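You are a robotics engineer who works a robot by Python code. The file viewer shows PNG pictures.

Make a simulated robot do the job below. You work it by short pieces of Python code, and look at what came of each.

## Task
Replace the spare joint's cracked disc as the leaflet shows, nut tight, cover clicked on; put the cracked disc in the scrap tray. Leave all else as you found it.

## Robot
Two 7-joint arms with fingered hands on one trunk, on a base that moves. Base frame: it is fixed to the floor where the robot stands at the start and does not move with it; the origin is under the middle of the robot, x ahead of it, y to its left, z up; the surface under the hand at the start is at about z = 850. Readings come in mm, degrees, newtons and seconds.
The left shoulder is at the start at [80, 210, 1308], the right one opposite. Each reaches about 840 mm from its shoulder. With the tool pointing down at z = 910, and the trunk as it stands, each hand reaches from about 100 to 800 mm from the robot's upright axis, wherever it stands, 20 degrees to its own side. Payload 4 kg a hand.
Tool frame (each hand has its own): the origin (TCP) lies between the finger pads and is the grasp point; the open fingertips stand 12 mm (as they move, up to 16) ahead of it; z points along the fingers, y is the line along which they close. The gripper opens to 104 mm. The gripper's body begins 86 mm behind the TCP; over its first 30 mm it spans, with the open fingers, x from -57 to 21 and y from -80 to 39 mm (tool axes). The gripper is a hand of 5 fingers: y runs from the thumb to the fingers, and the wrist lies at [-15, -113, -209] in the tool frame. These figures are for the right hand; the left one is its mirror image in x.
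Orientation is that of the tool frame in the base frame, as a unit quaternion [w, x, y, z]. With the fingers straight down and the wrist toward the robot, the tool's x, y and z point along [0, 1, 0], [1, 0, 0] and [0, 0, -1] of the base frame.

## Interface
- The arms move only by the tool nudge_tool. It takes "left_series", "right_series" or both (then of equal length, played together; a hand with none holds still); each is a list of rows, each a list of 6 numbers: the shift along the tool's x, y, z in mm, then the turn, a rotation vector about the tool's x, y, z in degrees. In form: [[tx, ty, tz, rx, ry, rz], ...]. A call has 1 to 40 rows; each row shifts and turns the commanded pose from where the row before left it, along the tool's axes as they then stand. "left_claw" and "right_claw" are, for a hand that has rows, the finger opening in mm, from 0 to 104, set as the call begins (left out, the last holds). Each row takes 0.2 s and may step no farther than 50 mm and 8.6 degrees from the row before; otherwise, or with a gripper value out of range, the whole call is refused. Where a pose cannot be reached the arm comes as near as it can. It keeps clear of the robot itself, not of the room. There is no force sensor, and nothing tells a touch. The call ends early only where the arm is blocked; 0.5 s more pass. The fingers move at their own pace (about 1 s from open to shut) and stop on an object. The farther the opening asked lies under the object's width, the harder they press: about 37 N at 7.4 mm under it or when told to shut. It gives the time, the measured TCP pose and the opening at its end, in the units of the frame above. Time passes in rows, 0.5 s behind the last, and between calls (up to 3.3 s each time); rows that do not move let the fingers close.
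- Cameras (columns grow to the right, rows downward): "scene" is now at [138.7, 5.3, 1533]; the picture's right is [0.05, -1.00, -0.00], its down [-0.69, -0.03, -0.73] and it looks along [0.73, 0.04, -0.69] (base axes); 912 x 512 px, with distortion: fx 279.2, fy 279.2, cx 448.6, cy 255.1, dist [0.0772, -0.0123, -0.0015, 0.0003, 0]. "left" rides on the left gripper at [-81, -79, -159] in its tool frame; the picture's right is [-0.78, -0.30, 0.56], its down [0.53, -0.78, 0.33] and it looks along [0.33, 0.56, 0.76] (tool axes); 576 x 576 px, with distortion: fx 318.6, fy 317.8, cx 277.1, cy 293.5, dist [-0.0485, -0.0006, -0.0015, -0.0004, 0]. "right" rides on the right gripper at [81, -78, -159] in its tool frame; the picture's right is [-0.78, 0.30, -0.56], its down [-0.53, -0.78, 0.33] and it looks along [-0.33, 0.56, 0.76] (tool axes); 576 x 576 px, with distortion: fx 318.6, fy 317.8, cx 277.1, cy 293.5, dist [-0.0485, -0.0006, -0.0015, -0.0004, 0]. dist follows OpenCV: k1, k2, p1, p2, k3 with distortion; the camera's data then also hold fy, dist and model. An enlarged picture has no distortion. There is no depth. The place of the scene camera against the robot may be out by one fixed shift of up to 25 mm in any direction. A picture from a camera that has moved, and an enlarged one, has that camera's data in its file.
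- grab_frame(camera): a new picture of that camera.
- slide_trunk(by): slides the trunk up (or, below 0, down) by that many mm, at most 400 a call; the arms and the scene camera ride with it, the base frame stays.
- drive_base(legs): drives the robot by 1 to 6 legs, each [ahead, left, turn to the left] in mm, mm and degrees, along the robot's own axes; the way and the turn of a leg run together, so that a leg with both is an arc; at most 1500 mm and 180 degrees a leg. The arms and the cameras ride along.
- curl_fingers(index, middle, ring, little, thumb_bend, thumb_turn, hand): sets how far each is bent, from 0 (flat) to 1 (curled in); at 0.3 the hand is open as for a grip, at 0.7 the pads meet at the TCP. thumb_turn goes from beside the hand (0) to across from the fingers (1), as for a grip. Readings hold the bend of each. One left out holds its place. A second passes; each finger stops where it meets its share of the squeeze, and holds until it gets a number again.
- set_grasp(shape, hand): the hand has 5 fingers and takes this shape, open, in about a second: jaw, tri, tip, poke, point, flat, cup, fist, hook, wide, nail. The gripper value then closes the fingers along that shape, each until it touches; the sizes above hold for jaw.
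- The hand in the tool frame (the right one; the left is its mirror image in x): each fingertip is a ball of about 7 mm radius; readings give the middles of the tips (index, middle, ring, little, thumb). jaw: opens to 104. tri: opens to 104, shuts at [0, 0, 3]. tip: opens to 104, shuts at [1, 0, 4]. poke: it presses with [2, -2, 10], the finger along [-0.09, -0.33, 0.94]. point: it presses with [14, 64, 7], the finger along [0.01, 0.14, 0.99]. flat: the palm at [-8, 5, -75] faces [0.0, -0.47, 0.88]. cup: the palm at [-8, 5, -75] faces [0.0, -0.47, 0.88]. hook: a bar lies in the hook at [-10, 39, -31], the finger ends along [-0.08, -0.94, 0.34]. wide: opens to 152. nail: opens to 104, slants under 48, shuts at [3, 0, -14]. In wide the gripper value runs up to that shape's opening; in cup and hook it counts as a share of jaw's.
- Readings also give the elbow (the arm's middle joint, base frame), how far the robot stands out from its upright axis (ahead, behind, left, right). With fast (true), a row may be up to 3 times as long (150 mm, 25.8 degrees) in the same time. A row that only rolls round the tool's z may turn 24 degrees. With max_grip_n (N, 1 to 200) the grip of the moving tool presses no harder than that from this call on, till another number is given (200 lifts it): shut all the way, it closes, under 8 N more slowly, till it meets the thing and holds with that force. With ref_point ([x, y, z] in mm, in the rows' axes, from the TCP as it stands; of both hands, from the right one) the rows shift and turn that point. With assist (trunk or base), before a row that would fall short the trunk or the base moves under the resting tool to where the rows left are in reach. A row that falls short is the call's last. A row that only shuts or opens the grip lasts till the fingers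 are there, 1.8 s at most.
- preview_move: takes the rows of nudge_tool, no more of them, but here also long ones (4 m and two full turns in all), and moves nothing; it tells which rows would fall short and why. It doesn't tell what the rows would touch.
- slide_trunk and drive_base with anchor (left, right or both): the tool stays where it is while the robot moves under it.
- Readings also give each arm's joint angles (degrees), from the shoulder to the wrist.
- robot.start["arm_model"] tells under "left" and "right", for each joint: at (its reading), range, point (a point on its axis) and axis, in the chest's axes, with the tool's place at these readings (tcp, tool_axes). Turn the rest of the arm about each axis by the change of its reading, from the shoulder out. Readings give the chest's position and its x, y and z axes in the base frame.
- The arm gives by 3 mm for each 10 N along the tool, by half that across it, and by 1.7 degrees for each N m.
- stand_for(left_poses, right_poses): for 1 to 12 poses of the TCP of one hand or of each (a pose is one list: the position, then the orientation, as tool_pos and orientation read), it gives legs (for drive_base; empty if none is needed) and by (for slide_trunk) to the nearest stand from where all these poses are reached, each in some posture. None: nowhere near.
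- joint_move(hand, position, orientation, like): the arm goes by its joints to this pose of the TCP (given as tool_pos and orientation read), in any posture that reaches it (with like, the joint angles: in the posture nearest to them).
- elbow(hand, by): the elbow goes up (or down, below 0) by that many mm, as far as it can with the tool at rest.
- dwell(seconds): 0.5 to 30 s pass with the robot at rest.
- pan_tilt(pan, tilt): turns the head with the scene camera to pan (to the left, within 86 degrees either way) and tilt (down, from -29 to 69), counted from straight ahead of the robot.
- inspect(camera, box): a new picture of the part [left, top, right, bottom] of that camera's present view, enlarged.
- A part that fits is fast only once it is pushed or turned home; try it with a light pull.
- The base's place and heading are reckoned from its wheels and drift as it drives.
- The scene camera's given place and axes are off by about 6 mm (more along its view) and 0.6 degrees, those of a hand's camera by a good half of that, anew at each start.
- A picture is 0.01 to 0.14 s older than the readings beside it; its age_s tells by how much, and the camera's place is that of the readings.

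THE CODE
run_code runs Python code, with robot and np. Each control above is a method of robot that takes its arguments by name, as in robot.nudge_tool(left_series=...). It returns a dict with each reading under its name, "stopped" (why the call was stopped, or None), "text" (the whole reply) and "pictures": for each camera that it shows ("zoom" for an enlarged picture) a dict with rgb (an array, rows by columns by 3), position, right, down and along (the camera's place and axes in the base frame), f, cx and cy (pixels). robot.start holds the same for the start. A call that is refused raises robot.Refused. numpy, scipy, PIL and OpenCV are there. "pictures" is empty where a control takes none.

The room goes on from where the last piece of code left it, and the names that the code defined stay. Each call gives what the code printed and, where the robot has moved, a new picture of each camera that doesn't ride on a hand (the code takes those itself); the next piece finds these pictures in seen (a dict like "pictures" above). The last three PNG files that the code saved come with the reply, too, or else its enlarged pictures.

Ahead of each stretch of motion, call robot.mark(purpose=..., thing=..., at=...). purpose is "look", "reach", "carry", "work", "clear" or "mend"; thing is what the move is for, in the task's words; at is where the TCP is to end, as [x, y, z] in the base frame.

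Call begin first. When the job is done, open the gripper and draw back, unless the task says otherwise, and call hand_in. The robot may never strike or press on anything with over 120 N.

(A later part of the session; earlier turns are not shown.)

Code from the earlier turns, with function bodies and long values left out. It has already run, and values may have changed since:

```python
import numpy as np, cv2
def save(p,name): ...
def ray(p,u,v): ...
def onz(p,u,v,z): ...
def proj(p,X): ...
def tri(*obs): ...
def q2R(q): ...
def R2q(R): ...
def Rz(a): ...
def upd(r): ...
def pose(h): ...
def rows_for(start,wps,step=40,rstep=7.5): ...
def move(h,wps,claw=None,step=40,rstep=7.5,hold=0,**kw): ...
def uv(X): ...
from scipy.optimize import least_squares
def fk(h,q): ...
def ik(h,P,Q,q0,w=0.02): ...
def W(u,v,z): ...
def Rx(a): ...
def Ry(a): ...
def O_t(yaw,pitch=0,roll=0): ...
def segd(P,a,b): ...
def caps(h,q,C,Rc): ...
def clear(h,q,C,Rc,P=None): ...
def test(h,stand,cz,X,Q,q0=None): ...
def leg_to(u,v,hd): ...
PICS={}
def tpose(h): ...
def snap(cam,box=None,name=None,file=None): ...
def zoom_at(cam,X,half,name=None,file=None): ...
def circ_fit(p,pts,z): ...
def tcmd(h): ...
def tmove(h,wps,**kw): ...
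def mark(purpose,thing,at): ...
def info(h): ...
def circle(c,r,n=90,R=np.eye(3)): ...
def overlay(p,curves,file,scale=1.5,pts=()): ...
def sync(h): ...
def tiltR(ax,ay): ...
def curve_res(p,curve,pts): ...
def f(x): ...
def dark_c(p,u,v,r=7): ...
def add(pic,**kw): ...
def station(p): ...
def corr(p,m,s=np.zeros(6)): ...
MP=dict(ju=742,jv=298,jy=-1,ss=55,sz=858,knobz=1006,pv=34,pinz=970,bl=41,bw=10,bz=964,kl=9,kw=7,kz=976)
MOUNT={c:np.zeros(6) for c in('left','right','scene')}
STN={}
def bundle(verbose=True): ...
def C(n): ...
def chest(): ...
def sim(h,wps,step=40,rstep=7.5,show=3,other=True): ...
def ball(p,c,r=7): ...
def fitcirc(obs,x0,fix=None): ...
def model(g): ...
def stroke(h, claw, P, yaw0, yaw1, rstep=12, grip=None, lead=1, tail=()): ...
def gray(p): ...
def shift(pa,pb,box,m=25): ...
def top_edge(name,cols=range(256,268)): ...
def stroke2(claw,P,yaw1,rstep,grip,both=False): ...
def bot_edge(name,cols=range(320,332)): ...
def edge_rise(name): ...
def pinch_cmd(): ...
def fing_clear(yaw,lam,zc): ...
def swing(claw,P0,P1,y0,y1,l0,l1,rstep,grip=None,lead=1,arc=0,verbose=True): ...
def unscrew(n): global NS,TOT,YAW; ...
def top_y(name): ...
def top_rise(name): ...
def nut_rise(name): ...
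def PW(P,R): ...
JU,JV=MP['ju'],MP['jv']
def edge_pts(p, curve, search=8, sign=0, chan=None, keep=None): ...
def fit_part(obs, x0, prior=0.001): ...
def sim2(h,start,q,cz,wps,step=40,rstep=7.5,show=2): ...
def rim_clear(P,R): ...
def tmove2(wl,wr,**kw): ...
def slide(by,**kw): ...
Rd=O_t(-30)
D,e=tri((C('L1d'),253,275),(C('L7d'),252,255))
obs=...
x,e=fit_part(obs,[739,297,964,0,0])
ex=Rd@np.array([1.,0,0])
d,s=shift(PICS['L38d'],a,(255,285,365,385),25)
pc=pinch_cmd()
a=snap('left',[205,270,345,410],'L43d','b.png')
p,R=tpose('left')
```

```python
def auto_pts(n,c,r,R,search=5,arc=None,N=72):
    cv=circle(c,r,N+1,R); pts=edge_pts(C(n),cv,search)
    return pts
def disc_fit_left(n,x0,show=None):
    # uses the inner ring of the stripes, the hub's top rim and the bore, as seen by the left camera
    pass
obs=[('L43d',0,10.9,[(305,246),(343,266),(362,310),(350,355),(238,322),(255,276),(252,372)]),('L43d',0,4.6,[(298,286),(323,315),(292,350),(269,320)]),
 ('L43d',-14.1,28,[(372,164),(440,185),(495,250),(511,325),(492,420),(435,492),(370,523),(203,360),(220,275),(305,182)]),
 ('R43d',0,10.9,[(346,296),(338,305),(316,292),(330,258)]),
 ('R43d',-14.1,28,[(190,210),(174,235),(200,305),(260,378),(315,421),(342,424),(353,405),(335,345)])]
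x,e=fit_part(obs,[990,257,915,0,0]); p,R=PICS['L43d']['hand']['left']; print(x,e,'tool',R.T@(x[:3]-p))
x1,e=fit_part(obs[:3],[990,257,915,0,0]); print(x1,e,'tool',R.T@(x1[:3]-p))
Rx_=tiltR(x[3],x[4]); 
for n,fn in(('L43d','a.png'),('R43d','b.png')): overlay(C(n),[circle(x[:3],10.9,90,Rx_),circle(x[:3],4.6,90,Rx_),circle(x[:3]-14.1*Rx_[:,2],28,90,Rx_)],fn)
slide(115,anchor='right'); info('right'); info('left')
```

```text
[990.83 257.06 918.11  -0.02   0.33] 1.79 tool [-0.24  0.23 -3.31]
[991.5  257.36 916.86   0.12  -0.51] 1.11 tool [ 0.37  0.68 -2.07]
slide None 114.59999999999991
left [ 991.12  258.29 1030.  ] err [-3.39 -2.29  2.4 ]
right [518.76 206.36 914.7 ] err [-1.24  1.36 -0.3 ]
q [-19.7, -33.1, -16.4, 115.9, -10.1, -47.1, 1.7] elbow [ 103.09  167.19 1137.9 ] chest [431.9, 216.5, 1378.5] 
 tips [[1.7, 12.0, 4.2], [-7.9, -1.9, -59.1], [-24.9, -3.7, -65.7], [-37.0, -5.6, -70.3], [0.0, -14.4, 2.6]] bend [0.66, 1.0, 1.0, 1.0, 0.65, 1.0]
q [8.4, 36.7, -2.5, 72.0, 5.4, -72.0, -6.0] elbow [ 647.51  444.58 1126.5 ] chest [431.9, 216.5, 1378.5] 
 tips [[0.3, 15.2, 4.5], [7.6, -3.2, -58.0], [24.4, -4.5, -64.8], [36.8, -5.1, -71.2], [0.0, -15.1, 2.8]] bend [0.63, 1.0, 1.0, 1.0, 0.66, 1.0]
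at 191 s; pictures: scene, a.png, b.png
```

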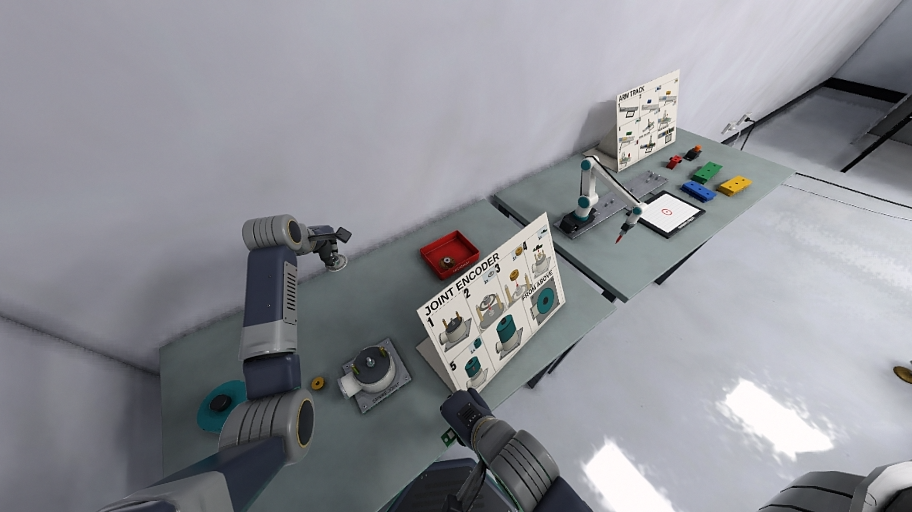

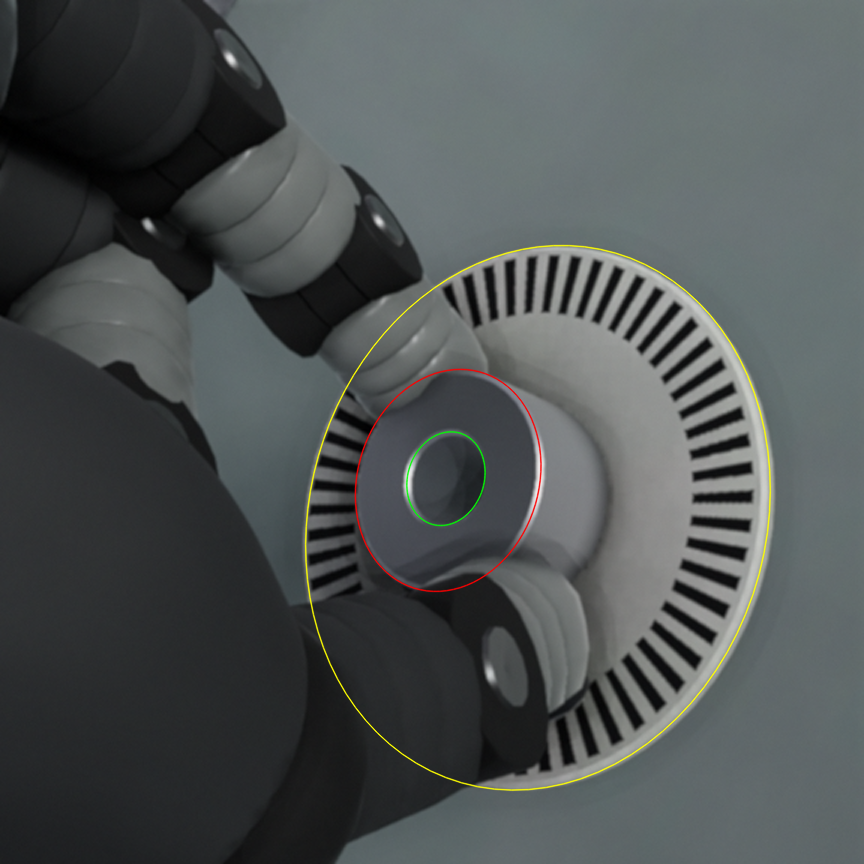

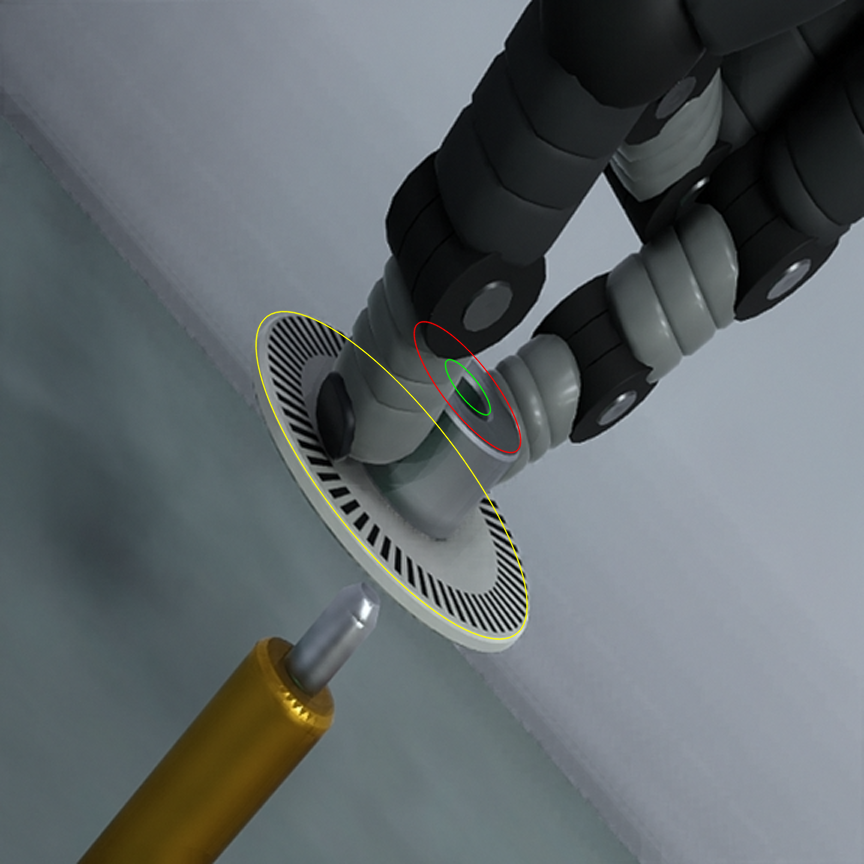

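```python
Rd=O_t(-36)
r=tmove('left',[((800,290,1015),O_t(-35)),((750,297,1008),Rd,25),((740.3,298.3,995),Rd,9)]); info('left')
a=snap('left',[205,270,345,410],'L44d','a.png')
c=snap('right',[240,0,360,120],'R44d','c.png')
b=zoom_at('scene',(JU,JV,965),24,'S44d','b.png')
```

```text
left pos [ 736.07  297.78 1001.  ] err [-4.23 -0.52  6.  ] rot [0.09 0.07 0.01] w 15.0 t 193.1
q [1.1, -9.9, -8.7, 120.4, -2.3, -73.6, 1.0] elbow [ 433.61  541.23 1086.8 ] chest [430.3, 217.5, 1379.2] 
 tips [[0.2, 16.4, 4.3], [7.6, -3.2, -58.0], [24.4, -4.5, -64.8], [36.8, -5.1, -71.2], [-1.1, -13.8, 2.8]] bend [0.63, 1.0, 1.0, 1.0, 0.65, 1.0]
at 193 s; pictures: scene, a.png, c.png, b.png
```

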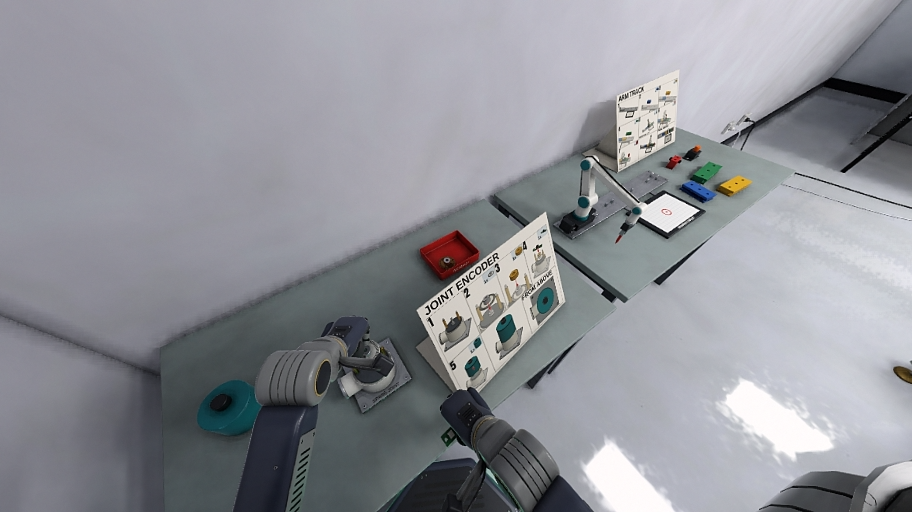

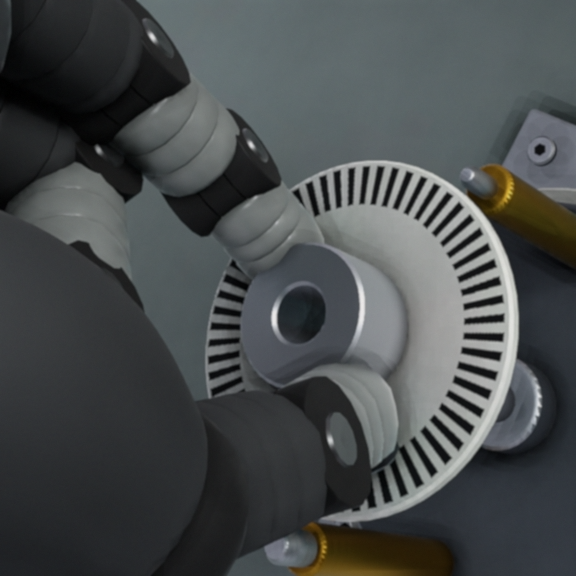

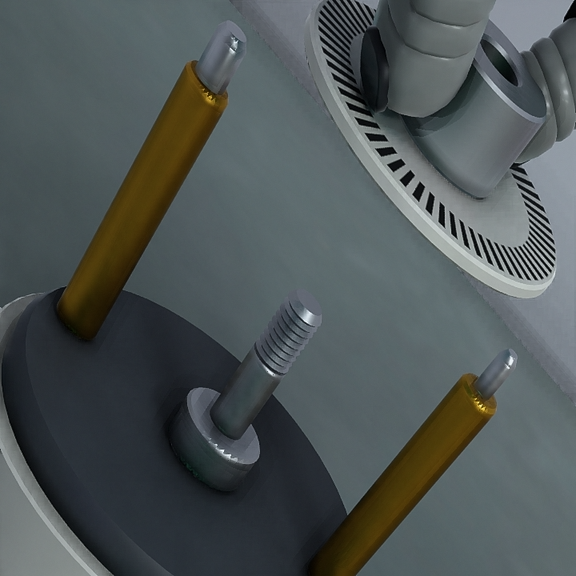

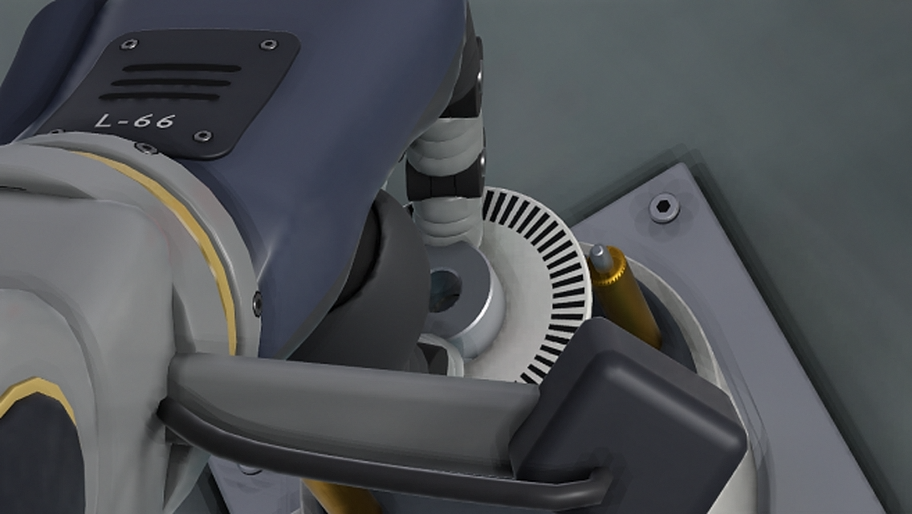

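```python
add('L44d',pinR=(467,176),pinL=(272,549),sBR=(541,150,8)); add('R44d',pinL=(234,30),pinR=(510,355),shaft=(306,304)); add('S44d',pinR=(598,250),sBR=(664,208,9))
bundle(); JU,JV=MP['ju'],MP['jv']
for n in('L44d','R44d','S44d'): print(n,STN[station(PICS[n])])
obs=[('L44d',0,10.9,[(307,243),(345,263),(363,307),(352,350),(240,320),(257,274),(254,370)]),('L44d',0,4.6,[(300,282),(326,311),(294,346),(271,316)]),
 ('L44d',-14.1,28,[(375,161),(440,181),(498,245),(513,322),(494,415),(437,488),(372,519),(206,357),(222,272),(307,179)]),
 ('R44d',0,10.9,[(546,105),(535,121),(500,100),(475,65)]),
 ('R44d',-14.1,28,[(318,12),(330,70),(385,160),(450,232),(520,281),(548,280),(556,250),(525,170)])]
x,e=fit_part(obs,[737,298,1003,0,0]); p,R=PICS['L44d']['hand']['left']; print(x,e,'tool',R.T@(x[:3]-p))
Rx_=tiltR(x[3],x[4]); print('bottom centre - axis',x[:3]-16.8*Rx_[:,2]-[JU,JV,0])
for n,fn in(('L44d','a.png'),('R44d','b.png'),('S44d','c.png')): overlay(C(n),[circle(x[:3],10.9,90,Rx_),circle(x[:3],4.6,90,Rx_),circle(x[:3]-14.1*Rx_[:,2],28,90,Rx_),circle(x[:3]-16.8*Rx_[:,2],28,90,Rx_),circle((JU,JV,927.7),7.5)],fn,pts=[model(MP)[k] for k in('pinL','pinR','shaft')])
```

```text
{'ju': (739.1, 0.8), 'jv': (297.6, 0.48), 'jy': (-1.1, 0.11), 'ss': (54.98, 0.13), 'sz': (861.06, 1.12), 'knobz': (1007.39, 1.34), 'pv': (34.05, 0.07), 'pinz': (975.44, 1.04), 'bl': (40.07, 0.11), 'bw': (10.9, 0.06), 'bz': (969.7, 1.05), 'kl': (9.5, 0.09), 'kw': (7.57, 0.07), 'kz': (982.54, 1.05), 'nutz': (958.47, 1.06), 'shz': (955.46, 1.06)}
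{'left': array([ 0.99,  0.31, -0.01, -0.16,  0.29, -0.01]), 'right': array([ 2.43,  0.19,  0.27,  0.04, -0.18,  0.02]), 'scene': array([ -3.76, -22.03,   2.83,  -0.23,   0.23,   0.33])}
  big ('L7b', 'kBL') [-0.01  2.62]
  big ('L7b', 'kFR') [ 0.36 -2.46]
  big ('R8j', 'bFL') [-0.28 -2.84]
  big ('L8', 'bFL') [ 0.28 -2.33]
tips [-0.75  0.13  0.18 -0.31 -0.21  0.63]
L44d [ 0.58 -0.03 -0.32  0.   -0.04  0.03]
R44d [ 0.19 -0.22 -0.29 -0.03  0.02 -0.01]
S44d [-0.01 -0.08 -0.01 -0.    0.01 -0.  ]
[ 736.87  294.12 1002.68    0.26    0.63] 3.52 tool [-2.49  2.8  -1.68]
bottom centre - axis [ -2.41  -3.41 985.88]
at 193 s; pictures: a.png, b.png, c.png
```

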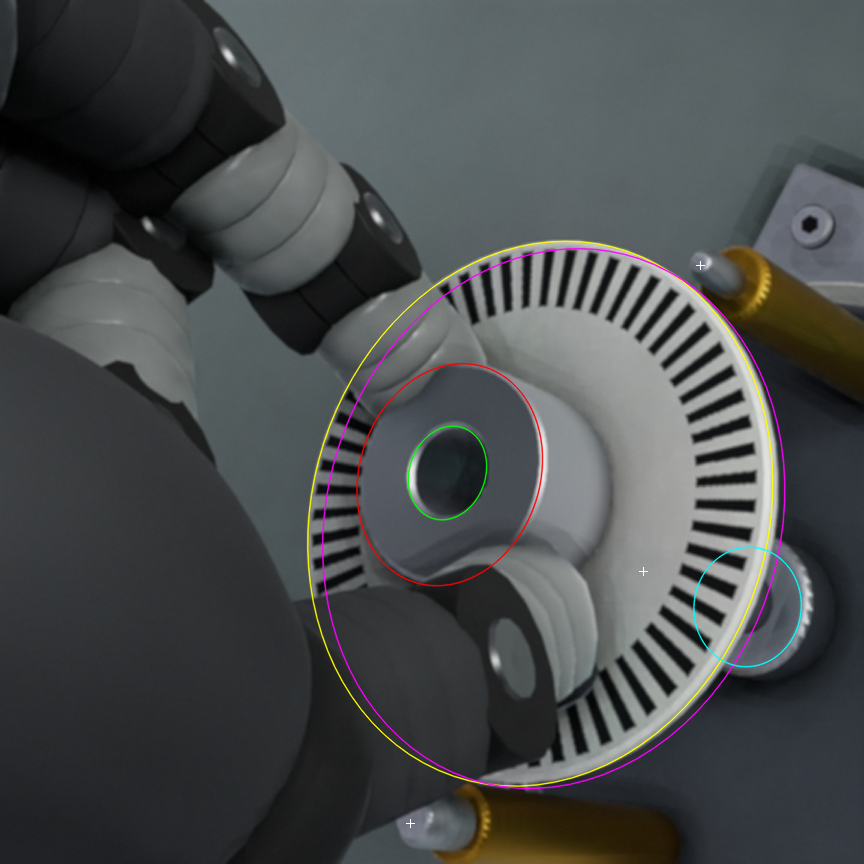

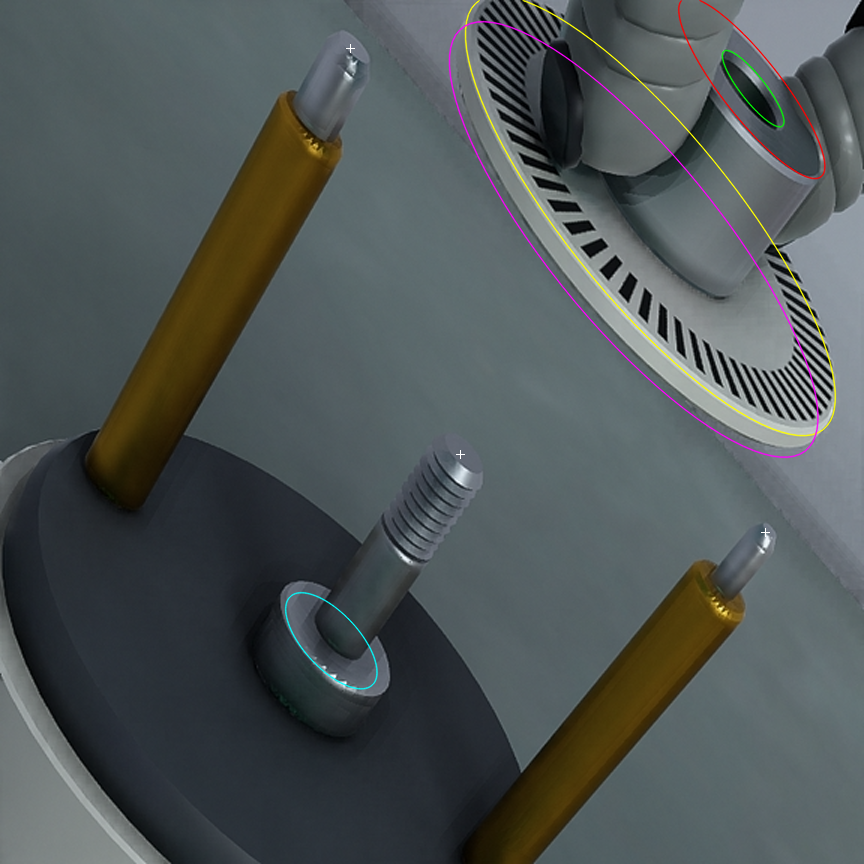

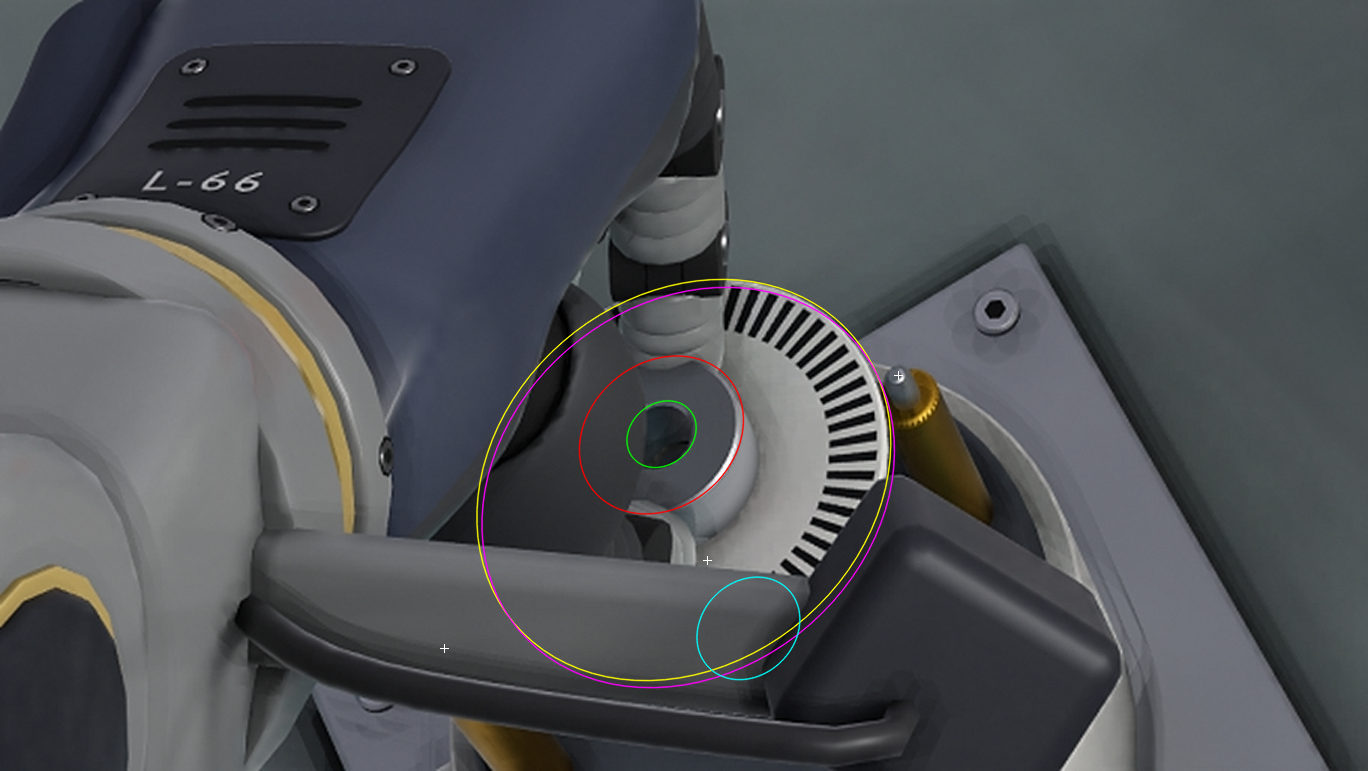

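```python
def track(ref,name,feats,half=14,m=40):
    # carry feature points from a reference picture into a new one, starting from their predicted places
    M=model(MP); out={}
    for k,(u,v) in feats.items():
        g=proj(C(name),M[k])[0]; A,B=gray(PICS[ref]),gray(PICS[name]); x0,y0=int(round(u))-half,int(round(v))-half
        if x0<0 or y0<0: continue
        T=A[y0:y0+2*half+1,x0:x0+2*half+1]; X0,Y0=max(0,int(g[0])-half-12),max(0,int(g[1])-half-12)
        S=B[Y0:Y0+2*half+25,X0:X0+2*half+25]
        if S.shape[0]<=T.shape[0]+2 or S.shape[1]<=T.shape[1]+2: continue
        res=cv2.matchTemplate(S,T,cv2.TM_CCOEFF_NORMED); j,i=np.unravel_index(res.argmax(),res.shape)
        if res.max()<0.8 or not(0<i<res.shape[1]-1 and 0<j<res.shape[0]-1): continue
        sub=lambda a,b,c:0.5*(a-c)/(a-2*b+c)
        out[k]=(X0+i+sub(*res[j,i-1:i+2])+u-x0,Y0+j+sub(*res[j-1:j+2,i])+v-y0)
    return out
def localise(name,feats):
    # station correction of one picture against the fixed model
    p=PICS[name]; M=model(MP)
    def f(s):
        q=corr(p,MOUNT[p['cam']],s)
        return np.r_[np.concatenate([proj(q,M[k])[0]-np.array(uv_) for k,uv_ in feats.items()])/0.8,s/([.6]*3+[.06]*3)]
    s=least_squares(f,np.zeros(6)); STN[station(p)]=s.x; print(name,'loc',list(feats),s.x[:3],round(float(np.abs(s.fun[:-6]).max()),1))
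def ring_pts(n,c,r,R,angs,search=4):
    from scipy.ndimage import map_coordinates as mc_
    p=C(n); im=cv2.GaussianBlur(np.asarray(p['rgb']).astype(np.float32),(0,0),0.8); out=[]
    for a in np.radians(angs):
        P=lambda t:proj(p,c+R@np.array([r*np.cos(t),r*np.sin(t),0]))[0]
        q=P(a); t=P(a+.02)-P(a-.02); nn=np.array([t[1],-t[0]])/np.linalg.norm(t); s=np.arange(-search,search+.01,.25); Q=q+s[:,None]*nn
        if Q.min()<1 or Q[:,0].max()>im.shape[1]-2 or Q[:,1].max()>im.shape[0]-2: continue
        v=np.stack([mc_(im[...,k],[Q[:,1],Q[:,0]],order=1) for k in range(3)],1); g=np.linalg.norm(np.gradient(v,axis=0),axis=1); j=g.argmax()
        if 0<j<len(s)-1 and g[j]>1.2: out.append(Q[j])
    return out
pc=tcmd('left')[0]
r=tmove('left',[(pc+[2.4,3.4,-6],None,4),(pc+[2.4,3.4,-17],None,6)],hold=1)
a=snap('left',[205,270,345,410],'L45d','a.png')
c=snap('right',[240,0,360,120],'R45d','c.png')
b=zoom_at('scene',(JU,JV,965),24,'S45d','b.png')
localise('L45d',track('L44d','L45d',dict(pinR=(467,176),pinL=(272,549),sBR=(541,150))))
localise('R45d',track('R44d','R45d',dict(pinL=(234,30),pinR=(510,355),shaft=(306,304))))
print(shift(PICS['L44d'],a,(255,270,370,360)))
```

```text
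left pos [739.83 300.77 981.3 ] err [-2.87 -0.93  3.3 ] rot [0.09 0.07 0.01] w 16.2 t 194.2
L45d loc ['sBR'] [-0.11 -0.22 -0.04] 0.1
R45d loc ['pinR'] [-0.08 -0.28 -0.19] 0.1
(array([-3.54,  2.48]), 0.9897986650466919)
at 194 s; pictures: scene, a.png, c.png, b.png
```

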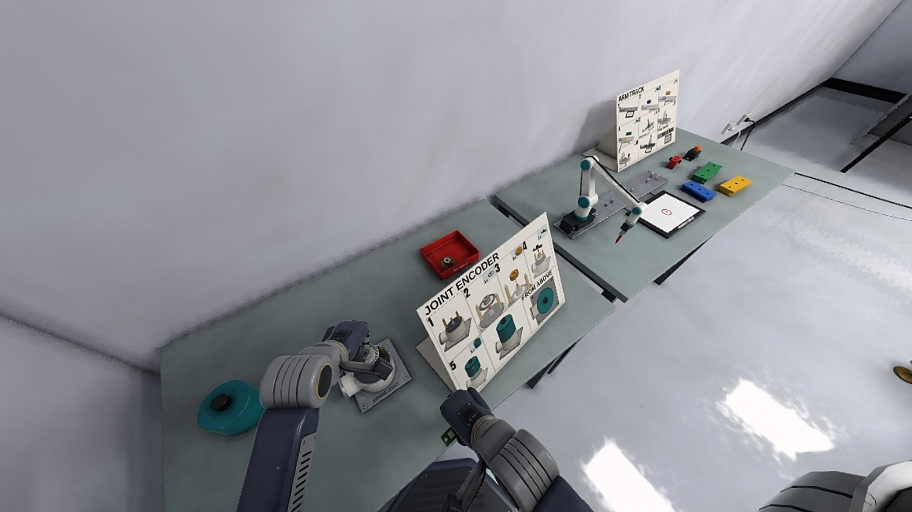

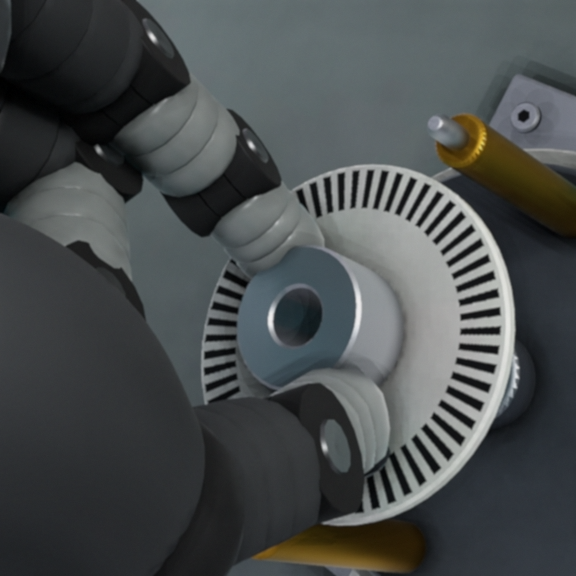

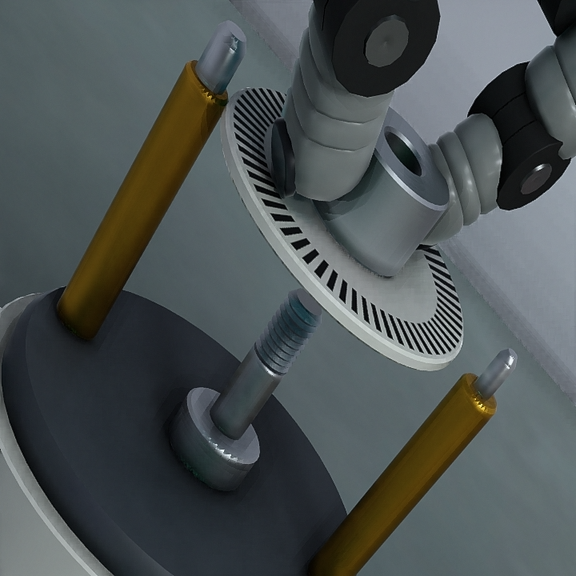

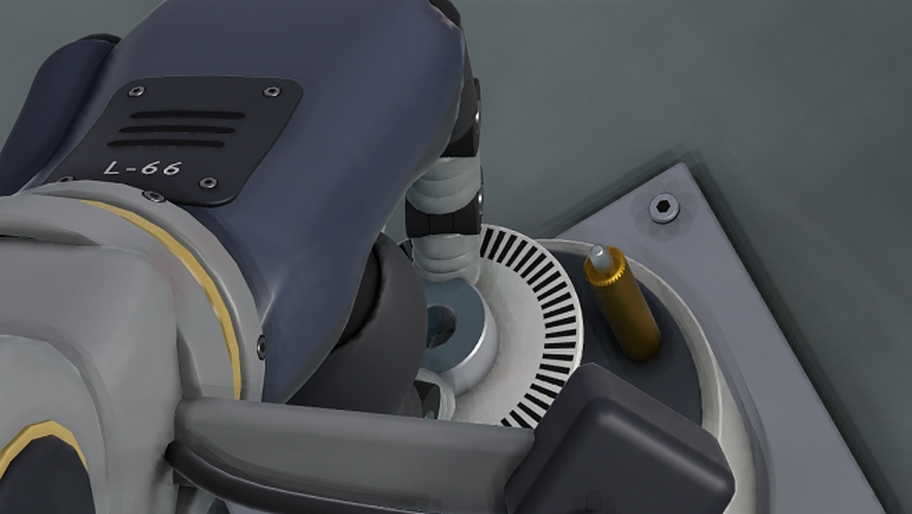

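```python
def hand_from_cam(p):
    # TCP pose implied by the left camera's reported pose
    return p['position']
localise('L45d',dict(pinR=(435,123),sBR=dark_c(PICS['L45d'],525,116,8)))
localise('R45d',dict(pinL=(234,30),pinR=(510,355),shaft=(306,304)))
localise('S45d',dict(pinR=(598,250),sBR=dark_c(PICS['S45d'],664,208,9)))
obs=[('L45d',0,10.9,[(304,246),(342,266),(360,310),(349,353),(237,323),(254,277),(251,372)]),('L45d',0,4.6,[(297,285),(322,314),(291,348),(268,319)]),
 ('L45d',-14.1,28,[(372,164),(437,184),(495,248),(510,325),(491,418),(434,491),(369,522),(202,360),(219,275),(304,182)]),
 ('R45d',0,10.9,[(449,192),(438,206),(403,185),(378,152)]),
 ('R45d',-14.1,28,[(245,87),(228,110),(245,175),(300,258),(365,325),(425,362),(455,355),(464,330),(435,255)])]
x,e=fit_part(obs,[737,298,983,0,0]); print(x,e); Rx_=tiltR(x[3],x[4]); print('bottom centre - axis',x[:3]-16.1*Rx_[:,2]-[JU,JV,0])
for n in('L44d','L45d','L43d'):
    p,R=PICS[n]['hand']['left']; print(n,'cam in tool by reading',R.T@(PICS[n]['position']-p))
for n,fn in(('L45d','a.png'),('R45d','b.png'),('S45d','c.png')): overlay(C(n),[circle(x[:3],10.9,90,Rx_),circle(x[:3],4.6,90,Rx_),circle(x[:3]-14.1*Rx_[:,2],28,90,Rx_)],fn,pts=[model(MP)[k] for k in('pinL','pinR','shaft')])
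```

```text
L45d loc ['pinR', 'sBR'] [-0.43 -0.01 -0.23] 0.4
R45d loc ['pinL', 'pinR', 'shaft'] [ 0.42 -0.25 -0.42] 1.8
S45d loc ['pinR', 'sBR'] [-0.02 -0.08 -0.02] 0.3
[739.89 298.7  983.23   0.97   0.76] 2.03
bottom centre - axis [  0.58   1.38 967.13]
L44d cam in tool by reading [ -82.07  -76.87 -158.3 ]
L45d cam in tool by reading [ -81.68  -77.68 -159.  ]
L43d cam in tool by reading [ -80.36  -78.7  -159.8 ]
at 194 s; pictures: a.png, b.png, c.png
```

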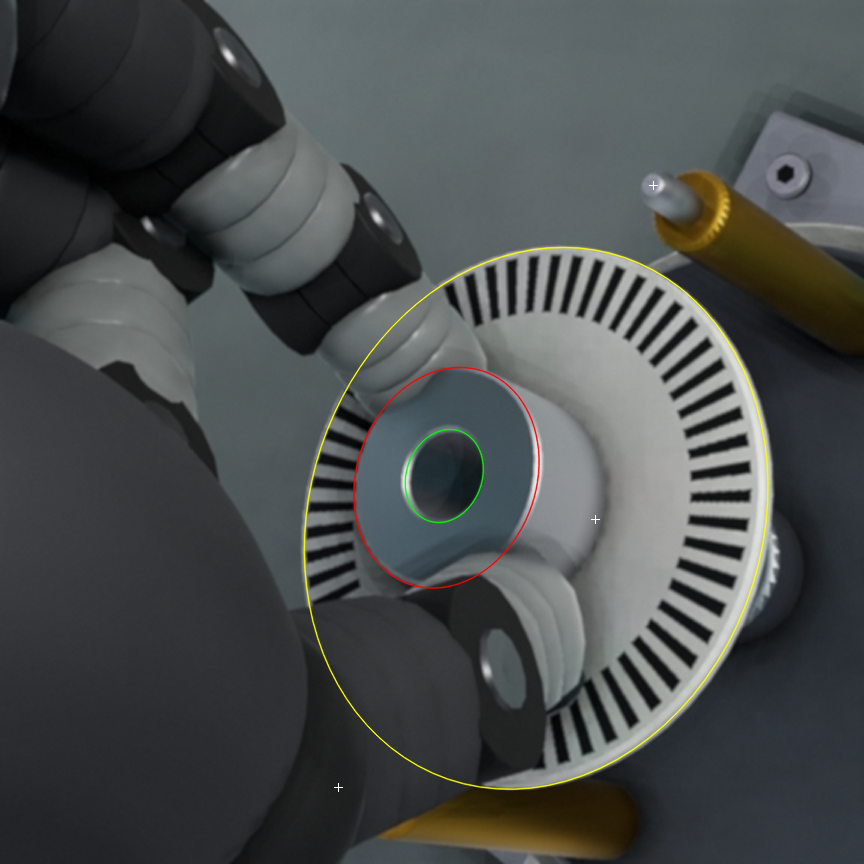

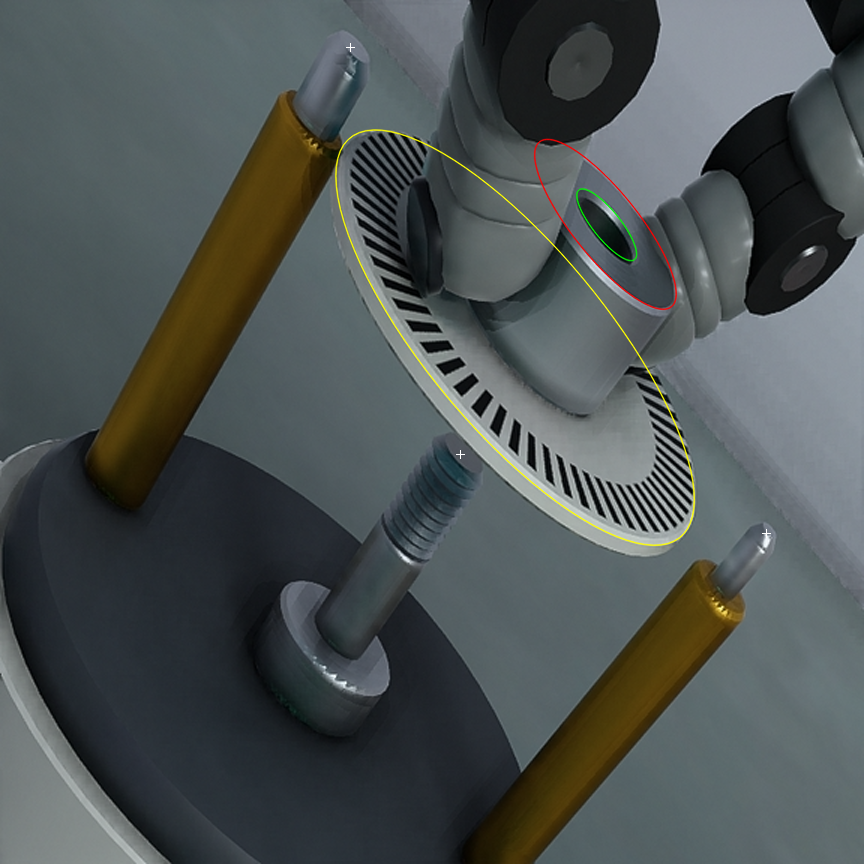

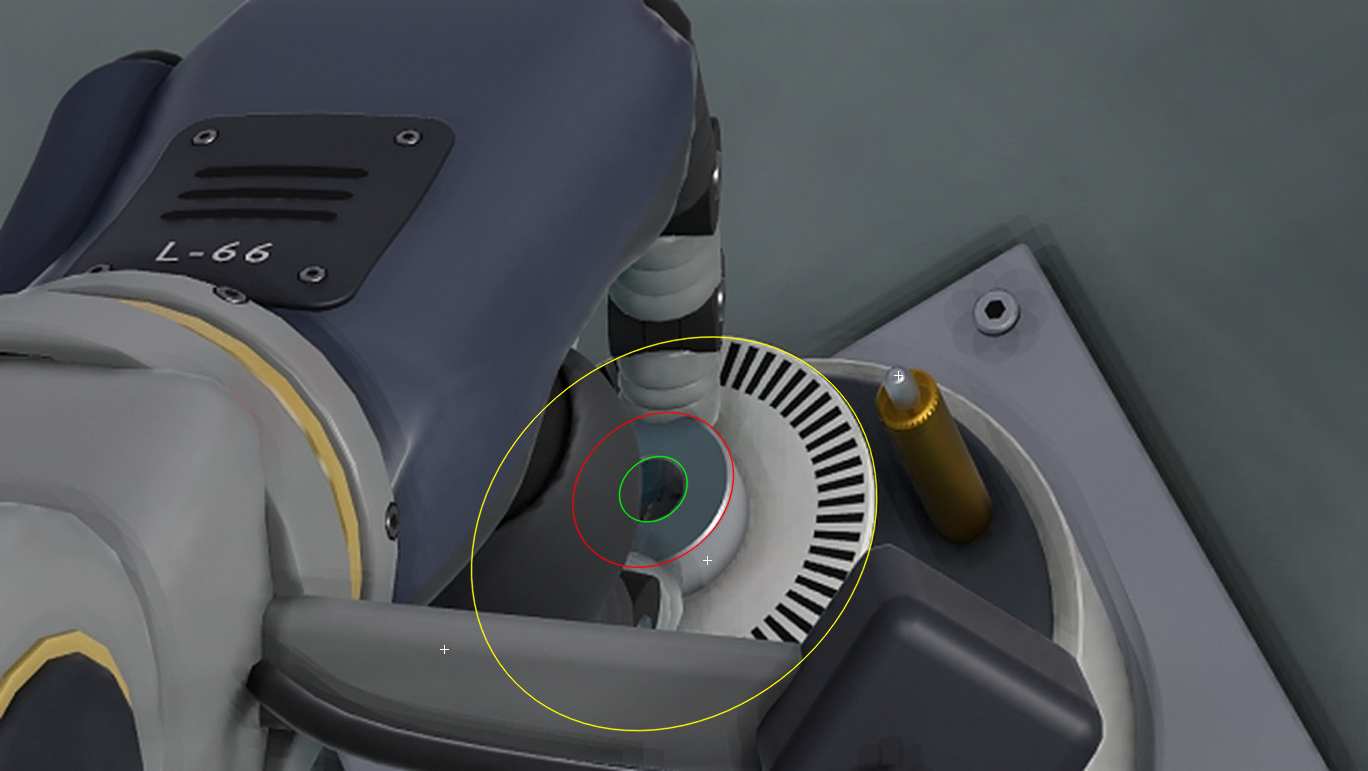

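```python
def cam_frame(p):
    q=C(p); return q['position'],np.c_[q['right'],q['down'],q['along']]
o,Mx=cam_frame('L45d'); DISC_CAM=(Mx.T@(x[:3]-o),Mx.T@Rx_[:,2])
def measure_disc(ln,rn,files=True):
    global DISC_CAM
    o,Mx=cam_frame(ln); c=o+Mx@DISC_CAM[0]; n=Mx@DISC_CAM[1]; x=np.r_[c,np.degrees(-n[1]),np.degrees(n[0])]
    for it,se in enumerate((7,3,2.5)):
        R=tiltR(x[3],x[4]); c=x[:3]; cd=c-14.1*R[:,2]
        obs=[(ln,0,4.6,ring_pts(ln,c,4.6,R,range(0,360,20),min(se,4))),(ln,0,10.9,ring_pts(ln,c,10.9,R,list(range(-100,-55,10))+list(range(0,100,12)),se)),
             (ln,-14.1,28,ring_pts(ln,cd,28,R,list(range(-100,-55,8))+list(range(20,55,8)),se)),
             (rn,-16.1,28,ring_pts(rn,c-16.1*R[:,2],28,R,range(120,270,8),se)),(rn,-14.1,28,ring_pts(rn,cd,28,R,list(range(-75,-35,8))+list(range(72,100,7)),se))]
        obs=[o_ for o_ in obs if len(o_[3])]
        x,e=fit_part(obs,x)
    R=tiltR(x[3],x[4]); DISC_CAM=(Mx.T@(x[:3]-o),Mx.T@R[:,2]); b=x[:3]-16.1*R[:,2]-[JU,JV,0]
    print('disc',x,e,'bottom-axis',b,[len(o_[3]) for o_ in obs])
    if files:
        for n,fn in((ln,'a.png'),(rn,'b.png')): overlay(C(n),[circle(x[:3],10.9,90,R),circle(x[:3],4.6,90,R),circle(x[:3]-14.1*R[:,2],28,90,R),circle(x[:3]-16.1*R[:,2],28,90,R)],fn,pts=[model(MP)[k] for k in('pinL','pinR','shaft')])
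    return x,b
x,b=measure_disc('L45d','R45d',False)
pc=tcmd('left')[0]
r=tmove('left',[(pc+[-b[0],-b[1],-3],None,4),(pc+[-b[0],-b[1],-8],None,3)],hold=1)
a=snap('left',[205,270,345,410],'L46d'); c=snap('right',[240,0,360,120],'R46d')
localise('L46d',track('L45d','L46d',dict(pinR=(435,123),sBR=dark_c(PICS['L45d'],525,116,8))))
localise('R46d',track('R45d','R46d',dict(pinL=(234,30),pinR=(510,355))))
x,b=measure_disc('L46d','R46d')
```

```text
disc [739.8  298.77 983.32   0.96   1.97] 1.03 bottom-axis [  0.15   1.44 967.23] [11, 13, 6, 19, 6]
left pos [739.31 298.84 974.8 ] err [-3.24 -1.42  4.8 ] rot [0.09 0.07 0.01] w 16.2 t 195.3
L46d loc ['pinR', 'sBR'] [-0.54  0.36 -0.38] 0.8
R46d loc ['pinL', 'pinR'] [ 0.23 -0.29 -0.38] 1.0
disc [740.16 298.1  975.57   1.26   2.16] 1.12 bottom-axis [  0.46   0.85 959.48] [13, 14, 6, 18, 6]
at 195 s; pictures: scene, a.png, b.png
```

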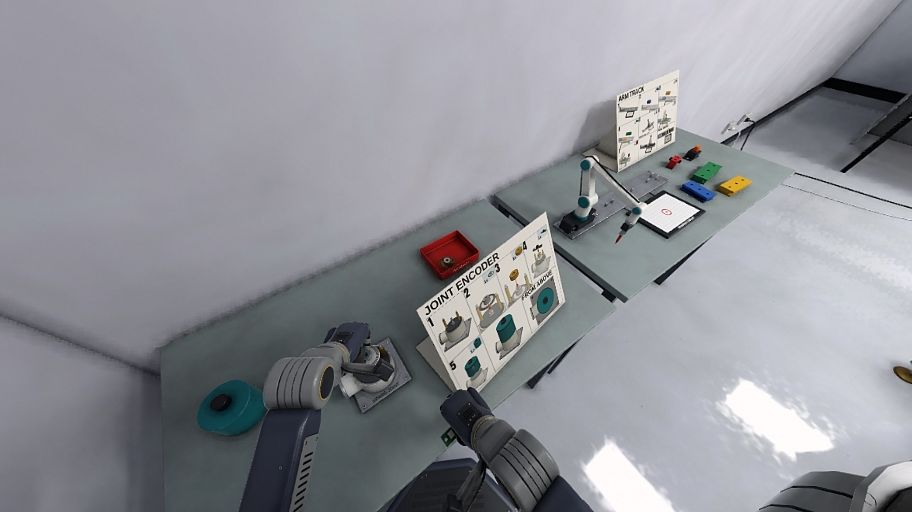

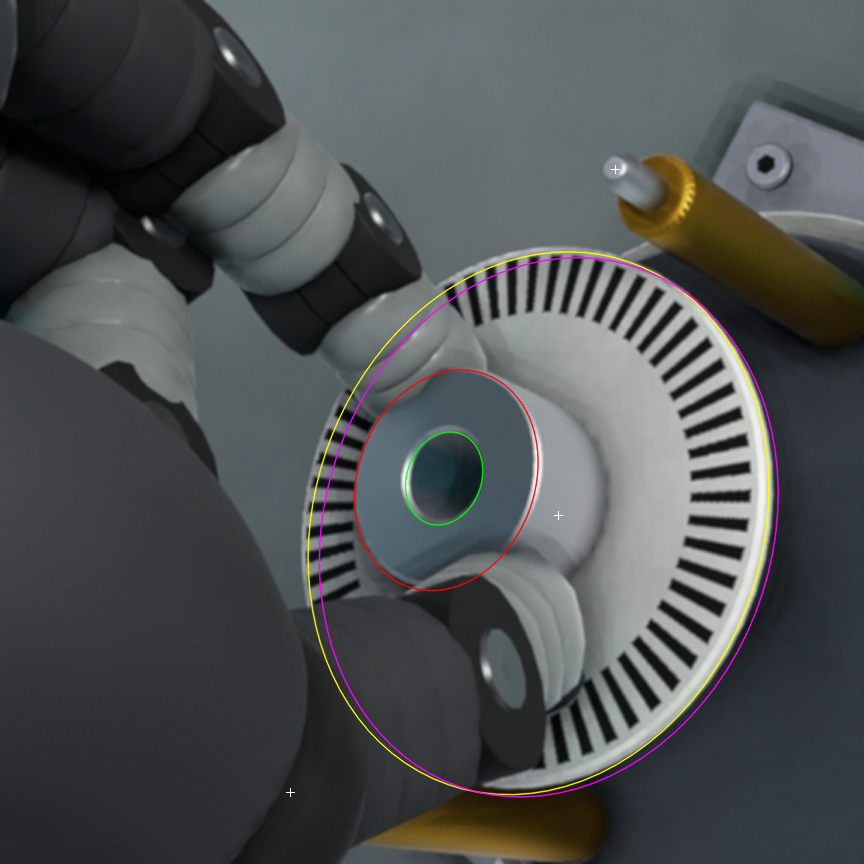

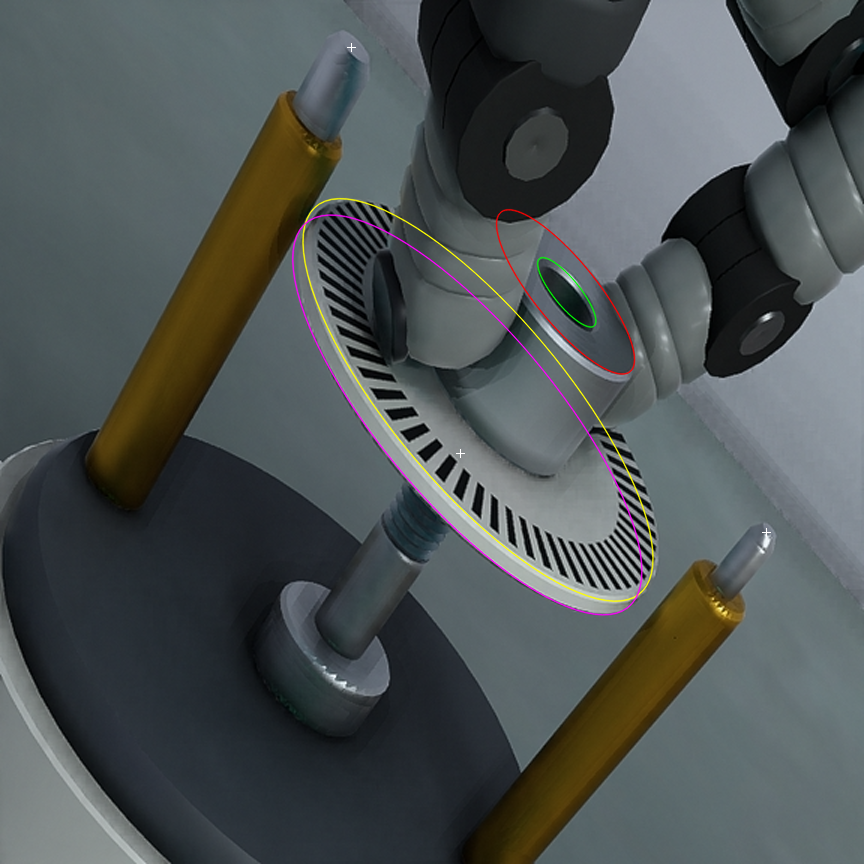

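```python
mark('work','new disc',(JU,JV,942))
pc=tcmd('left')[0]
r=tmove('left',[(pc+[-0.6,-0.8,-2],None,4),(pc+[-0.6,-0.8,-12],None,2.5)],hold=1)
a=snap('left',[205,270,345,410],'L47d'); c=snap('right',[240,0,360,120],'R47d')
localise('L47d',track('L45d','L47d',dict(pinR=(435,123),sBR=dark_c(PICS['L45d'],525,116,8))))
localise('R47d',track('R45d','R47d',dict(pinL=(234,30),pinR=(510,355))))
x,b=measure_disc('L47d','R47d')
```

```text
left pos [737.89 298.07 962.8 ] err [-4.06 -1.39  4.8 ] rot [0.09 0.07 0.01] w 15.9 t 196.6
L47d loc ['pinR', 'sBR'] [-0.01  1.43 -0.1 ] 0.5
R47d loc ['pinL', 'pinR'] [ 0.41 -0.25  0.83] 0.7
disc [738.07 296.11 964.44   2.62   2.4 ] 1.09 bottom-axis [ -1.71  -0.75 948.37] [14, 10, 5, 12, 7]
at 197 s; pictures: scene, a.png, b.png
```

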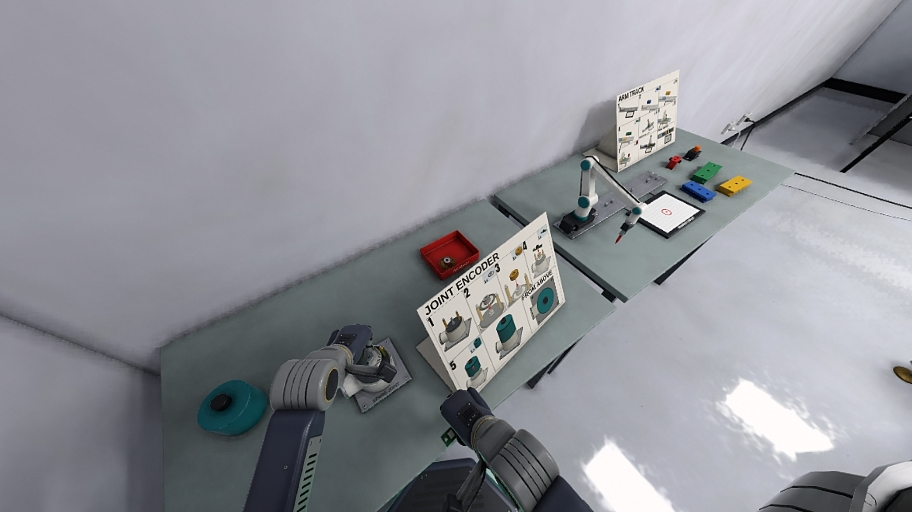

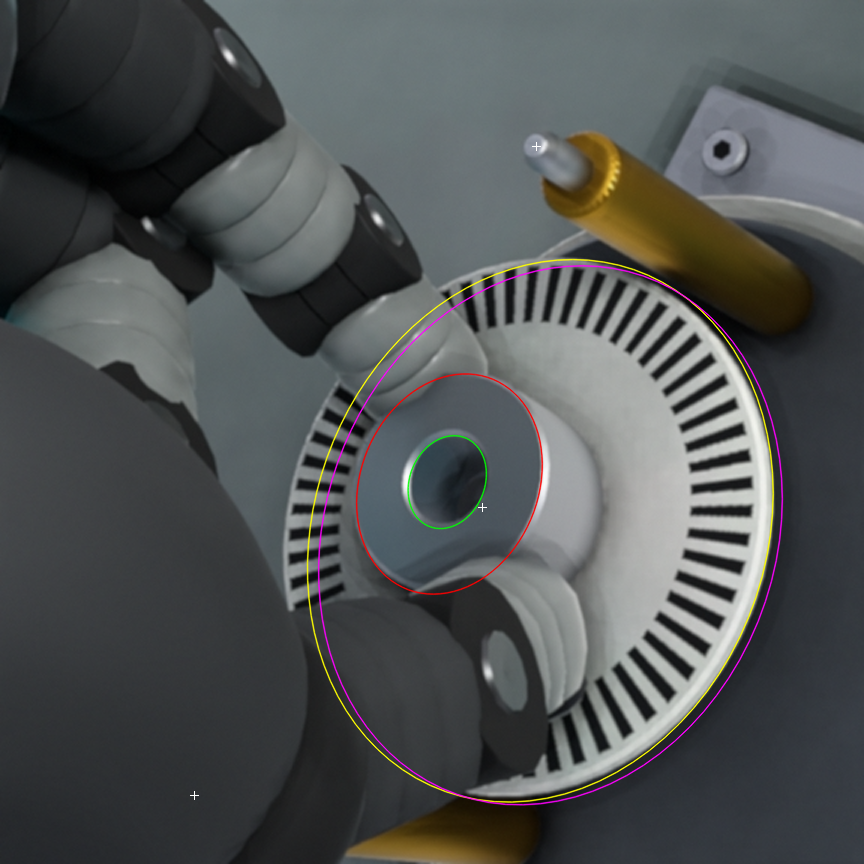

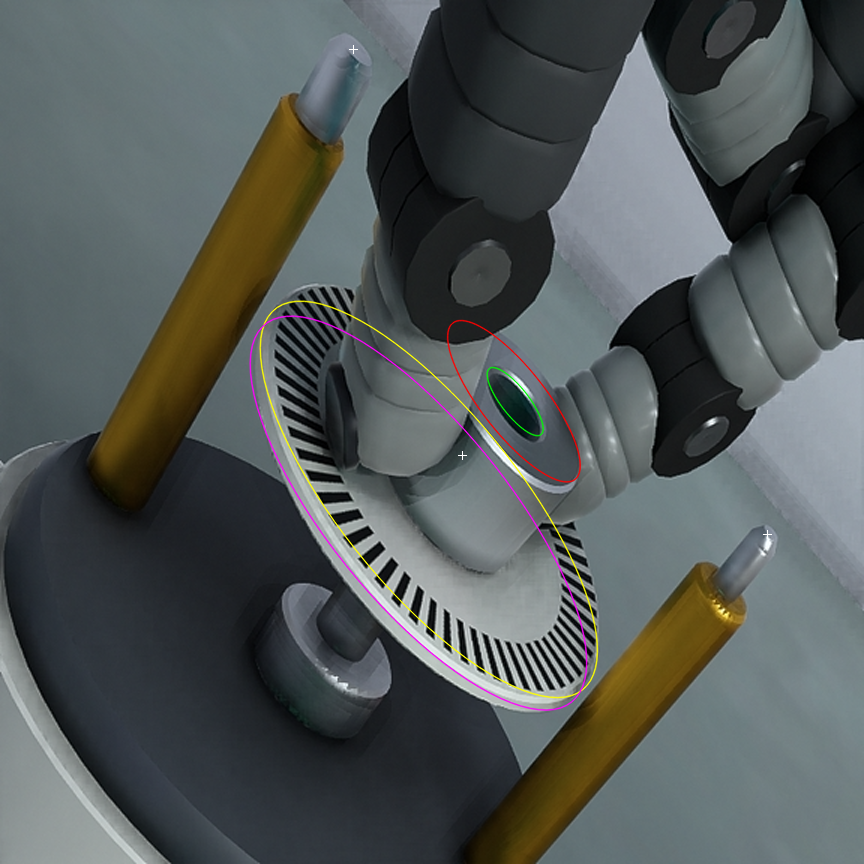

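```python
pc=tcmd('left')[0]
r=tmove('left',[(pc+[1.1,1.0,-2],None,4),(pc+[1.1,1.0,-13],None,3)],hold=1)
a=snap('left',[205,270,345,410],'L48d','a.png'); c=snap('right',[240,0,360,120],'R48d','b.png')
```

```text
left pos [739.9  298.43 956.7 ] err [-3.15 -2.03 11.7 ] rot [-0.22 -0.46  0.01] w 16.4 t 197.9
at 198 s; pictures: scene, a.png, b.png
```

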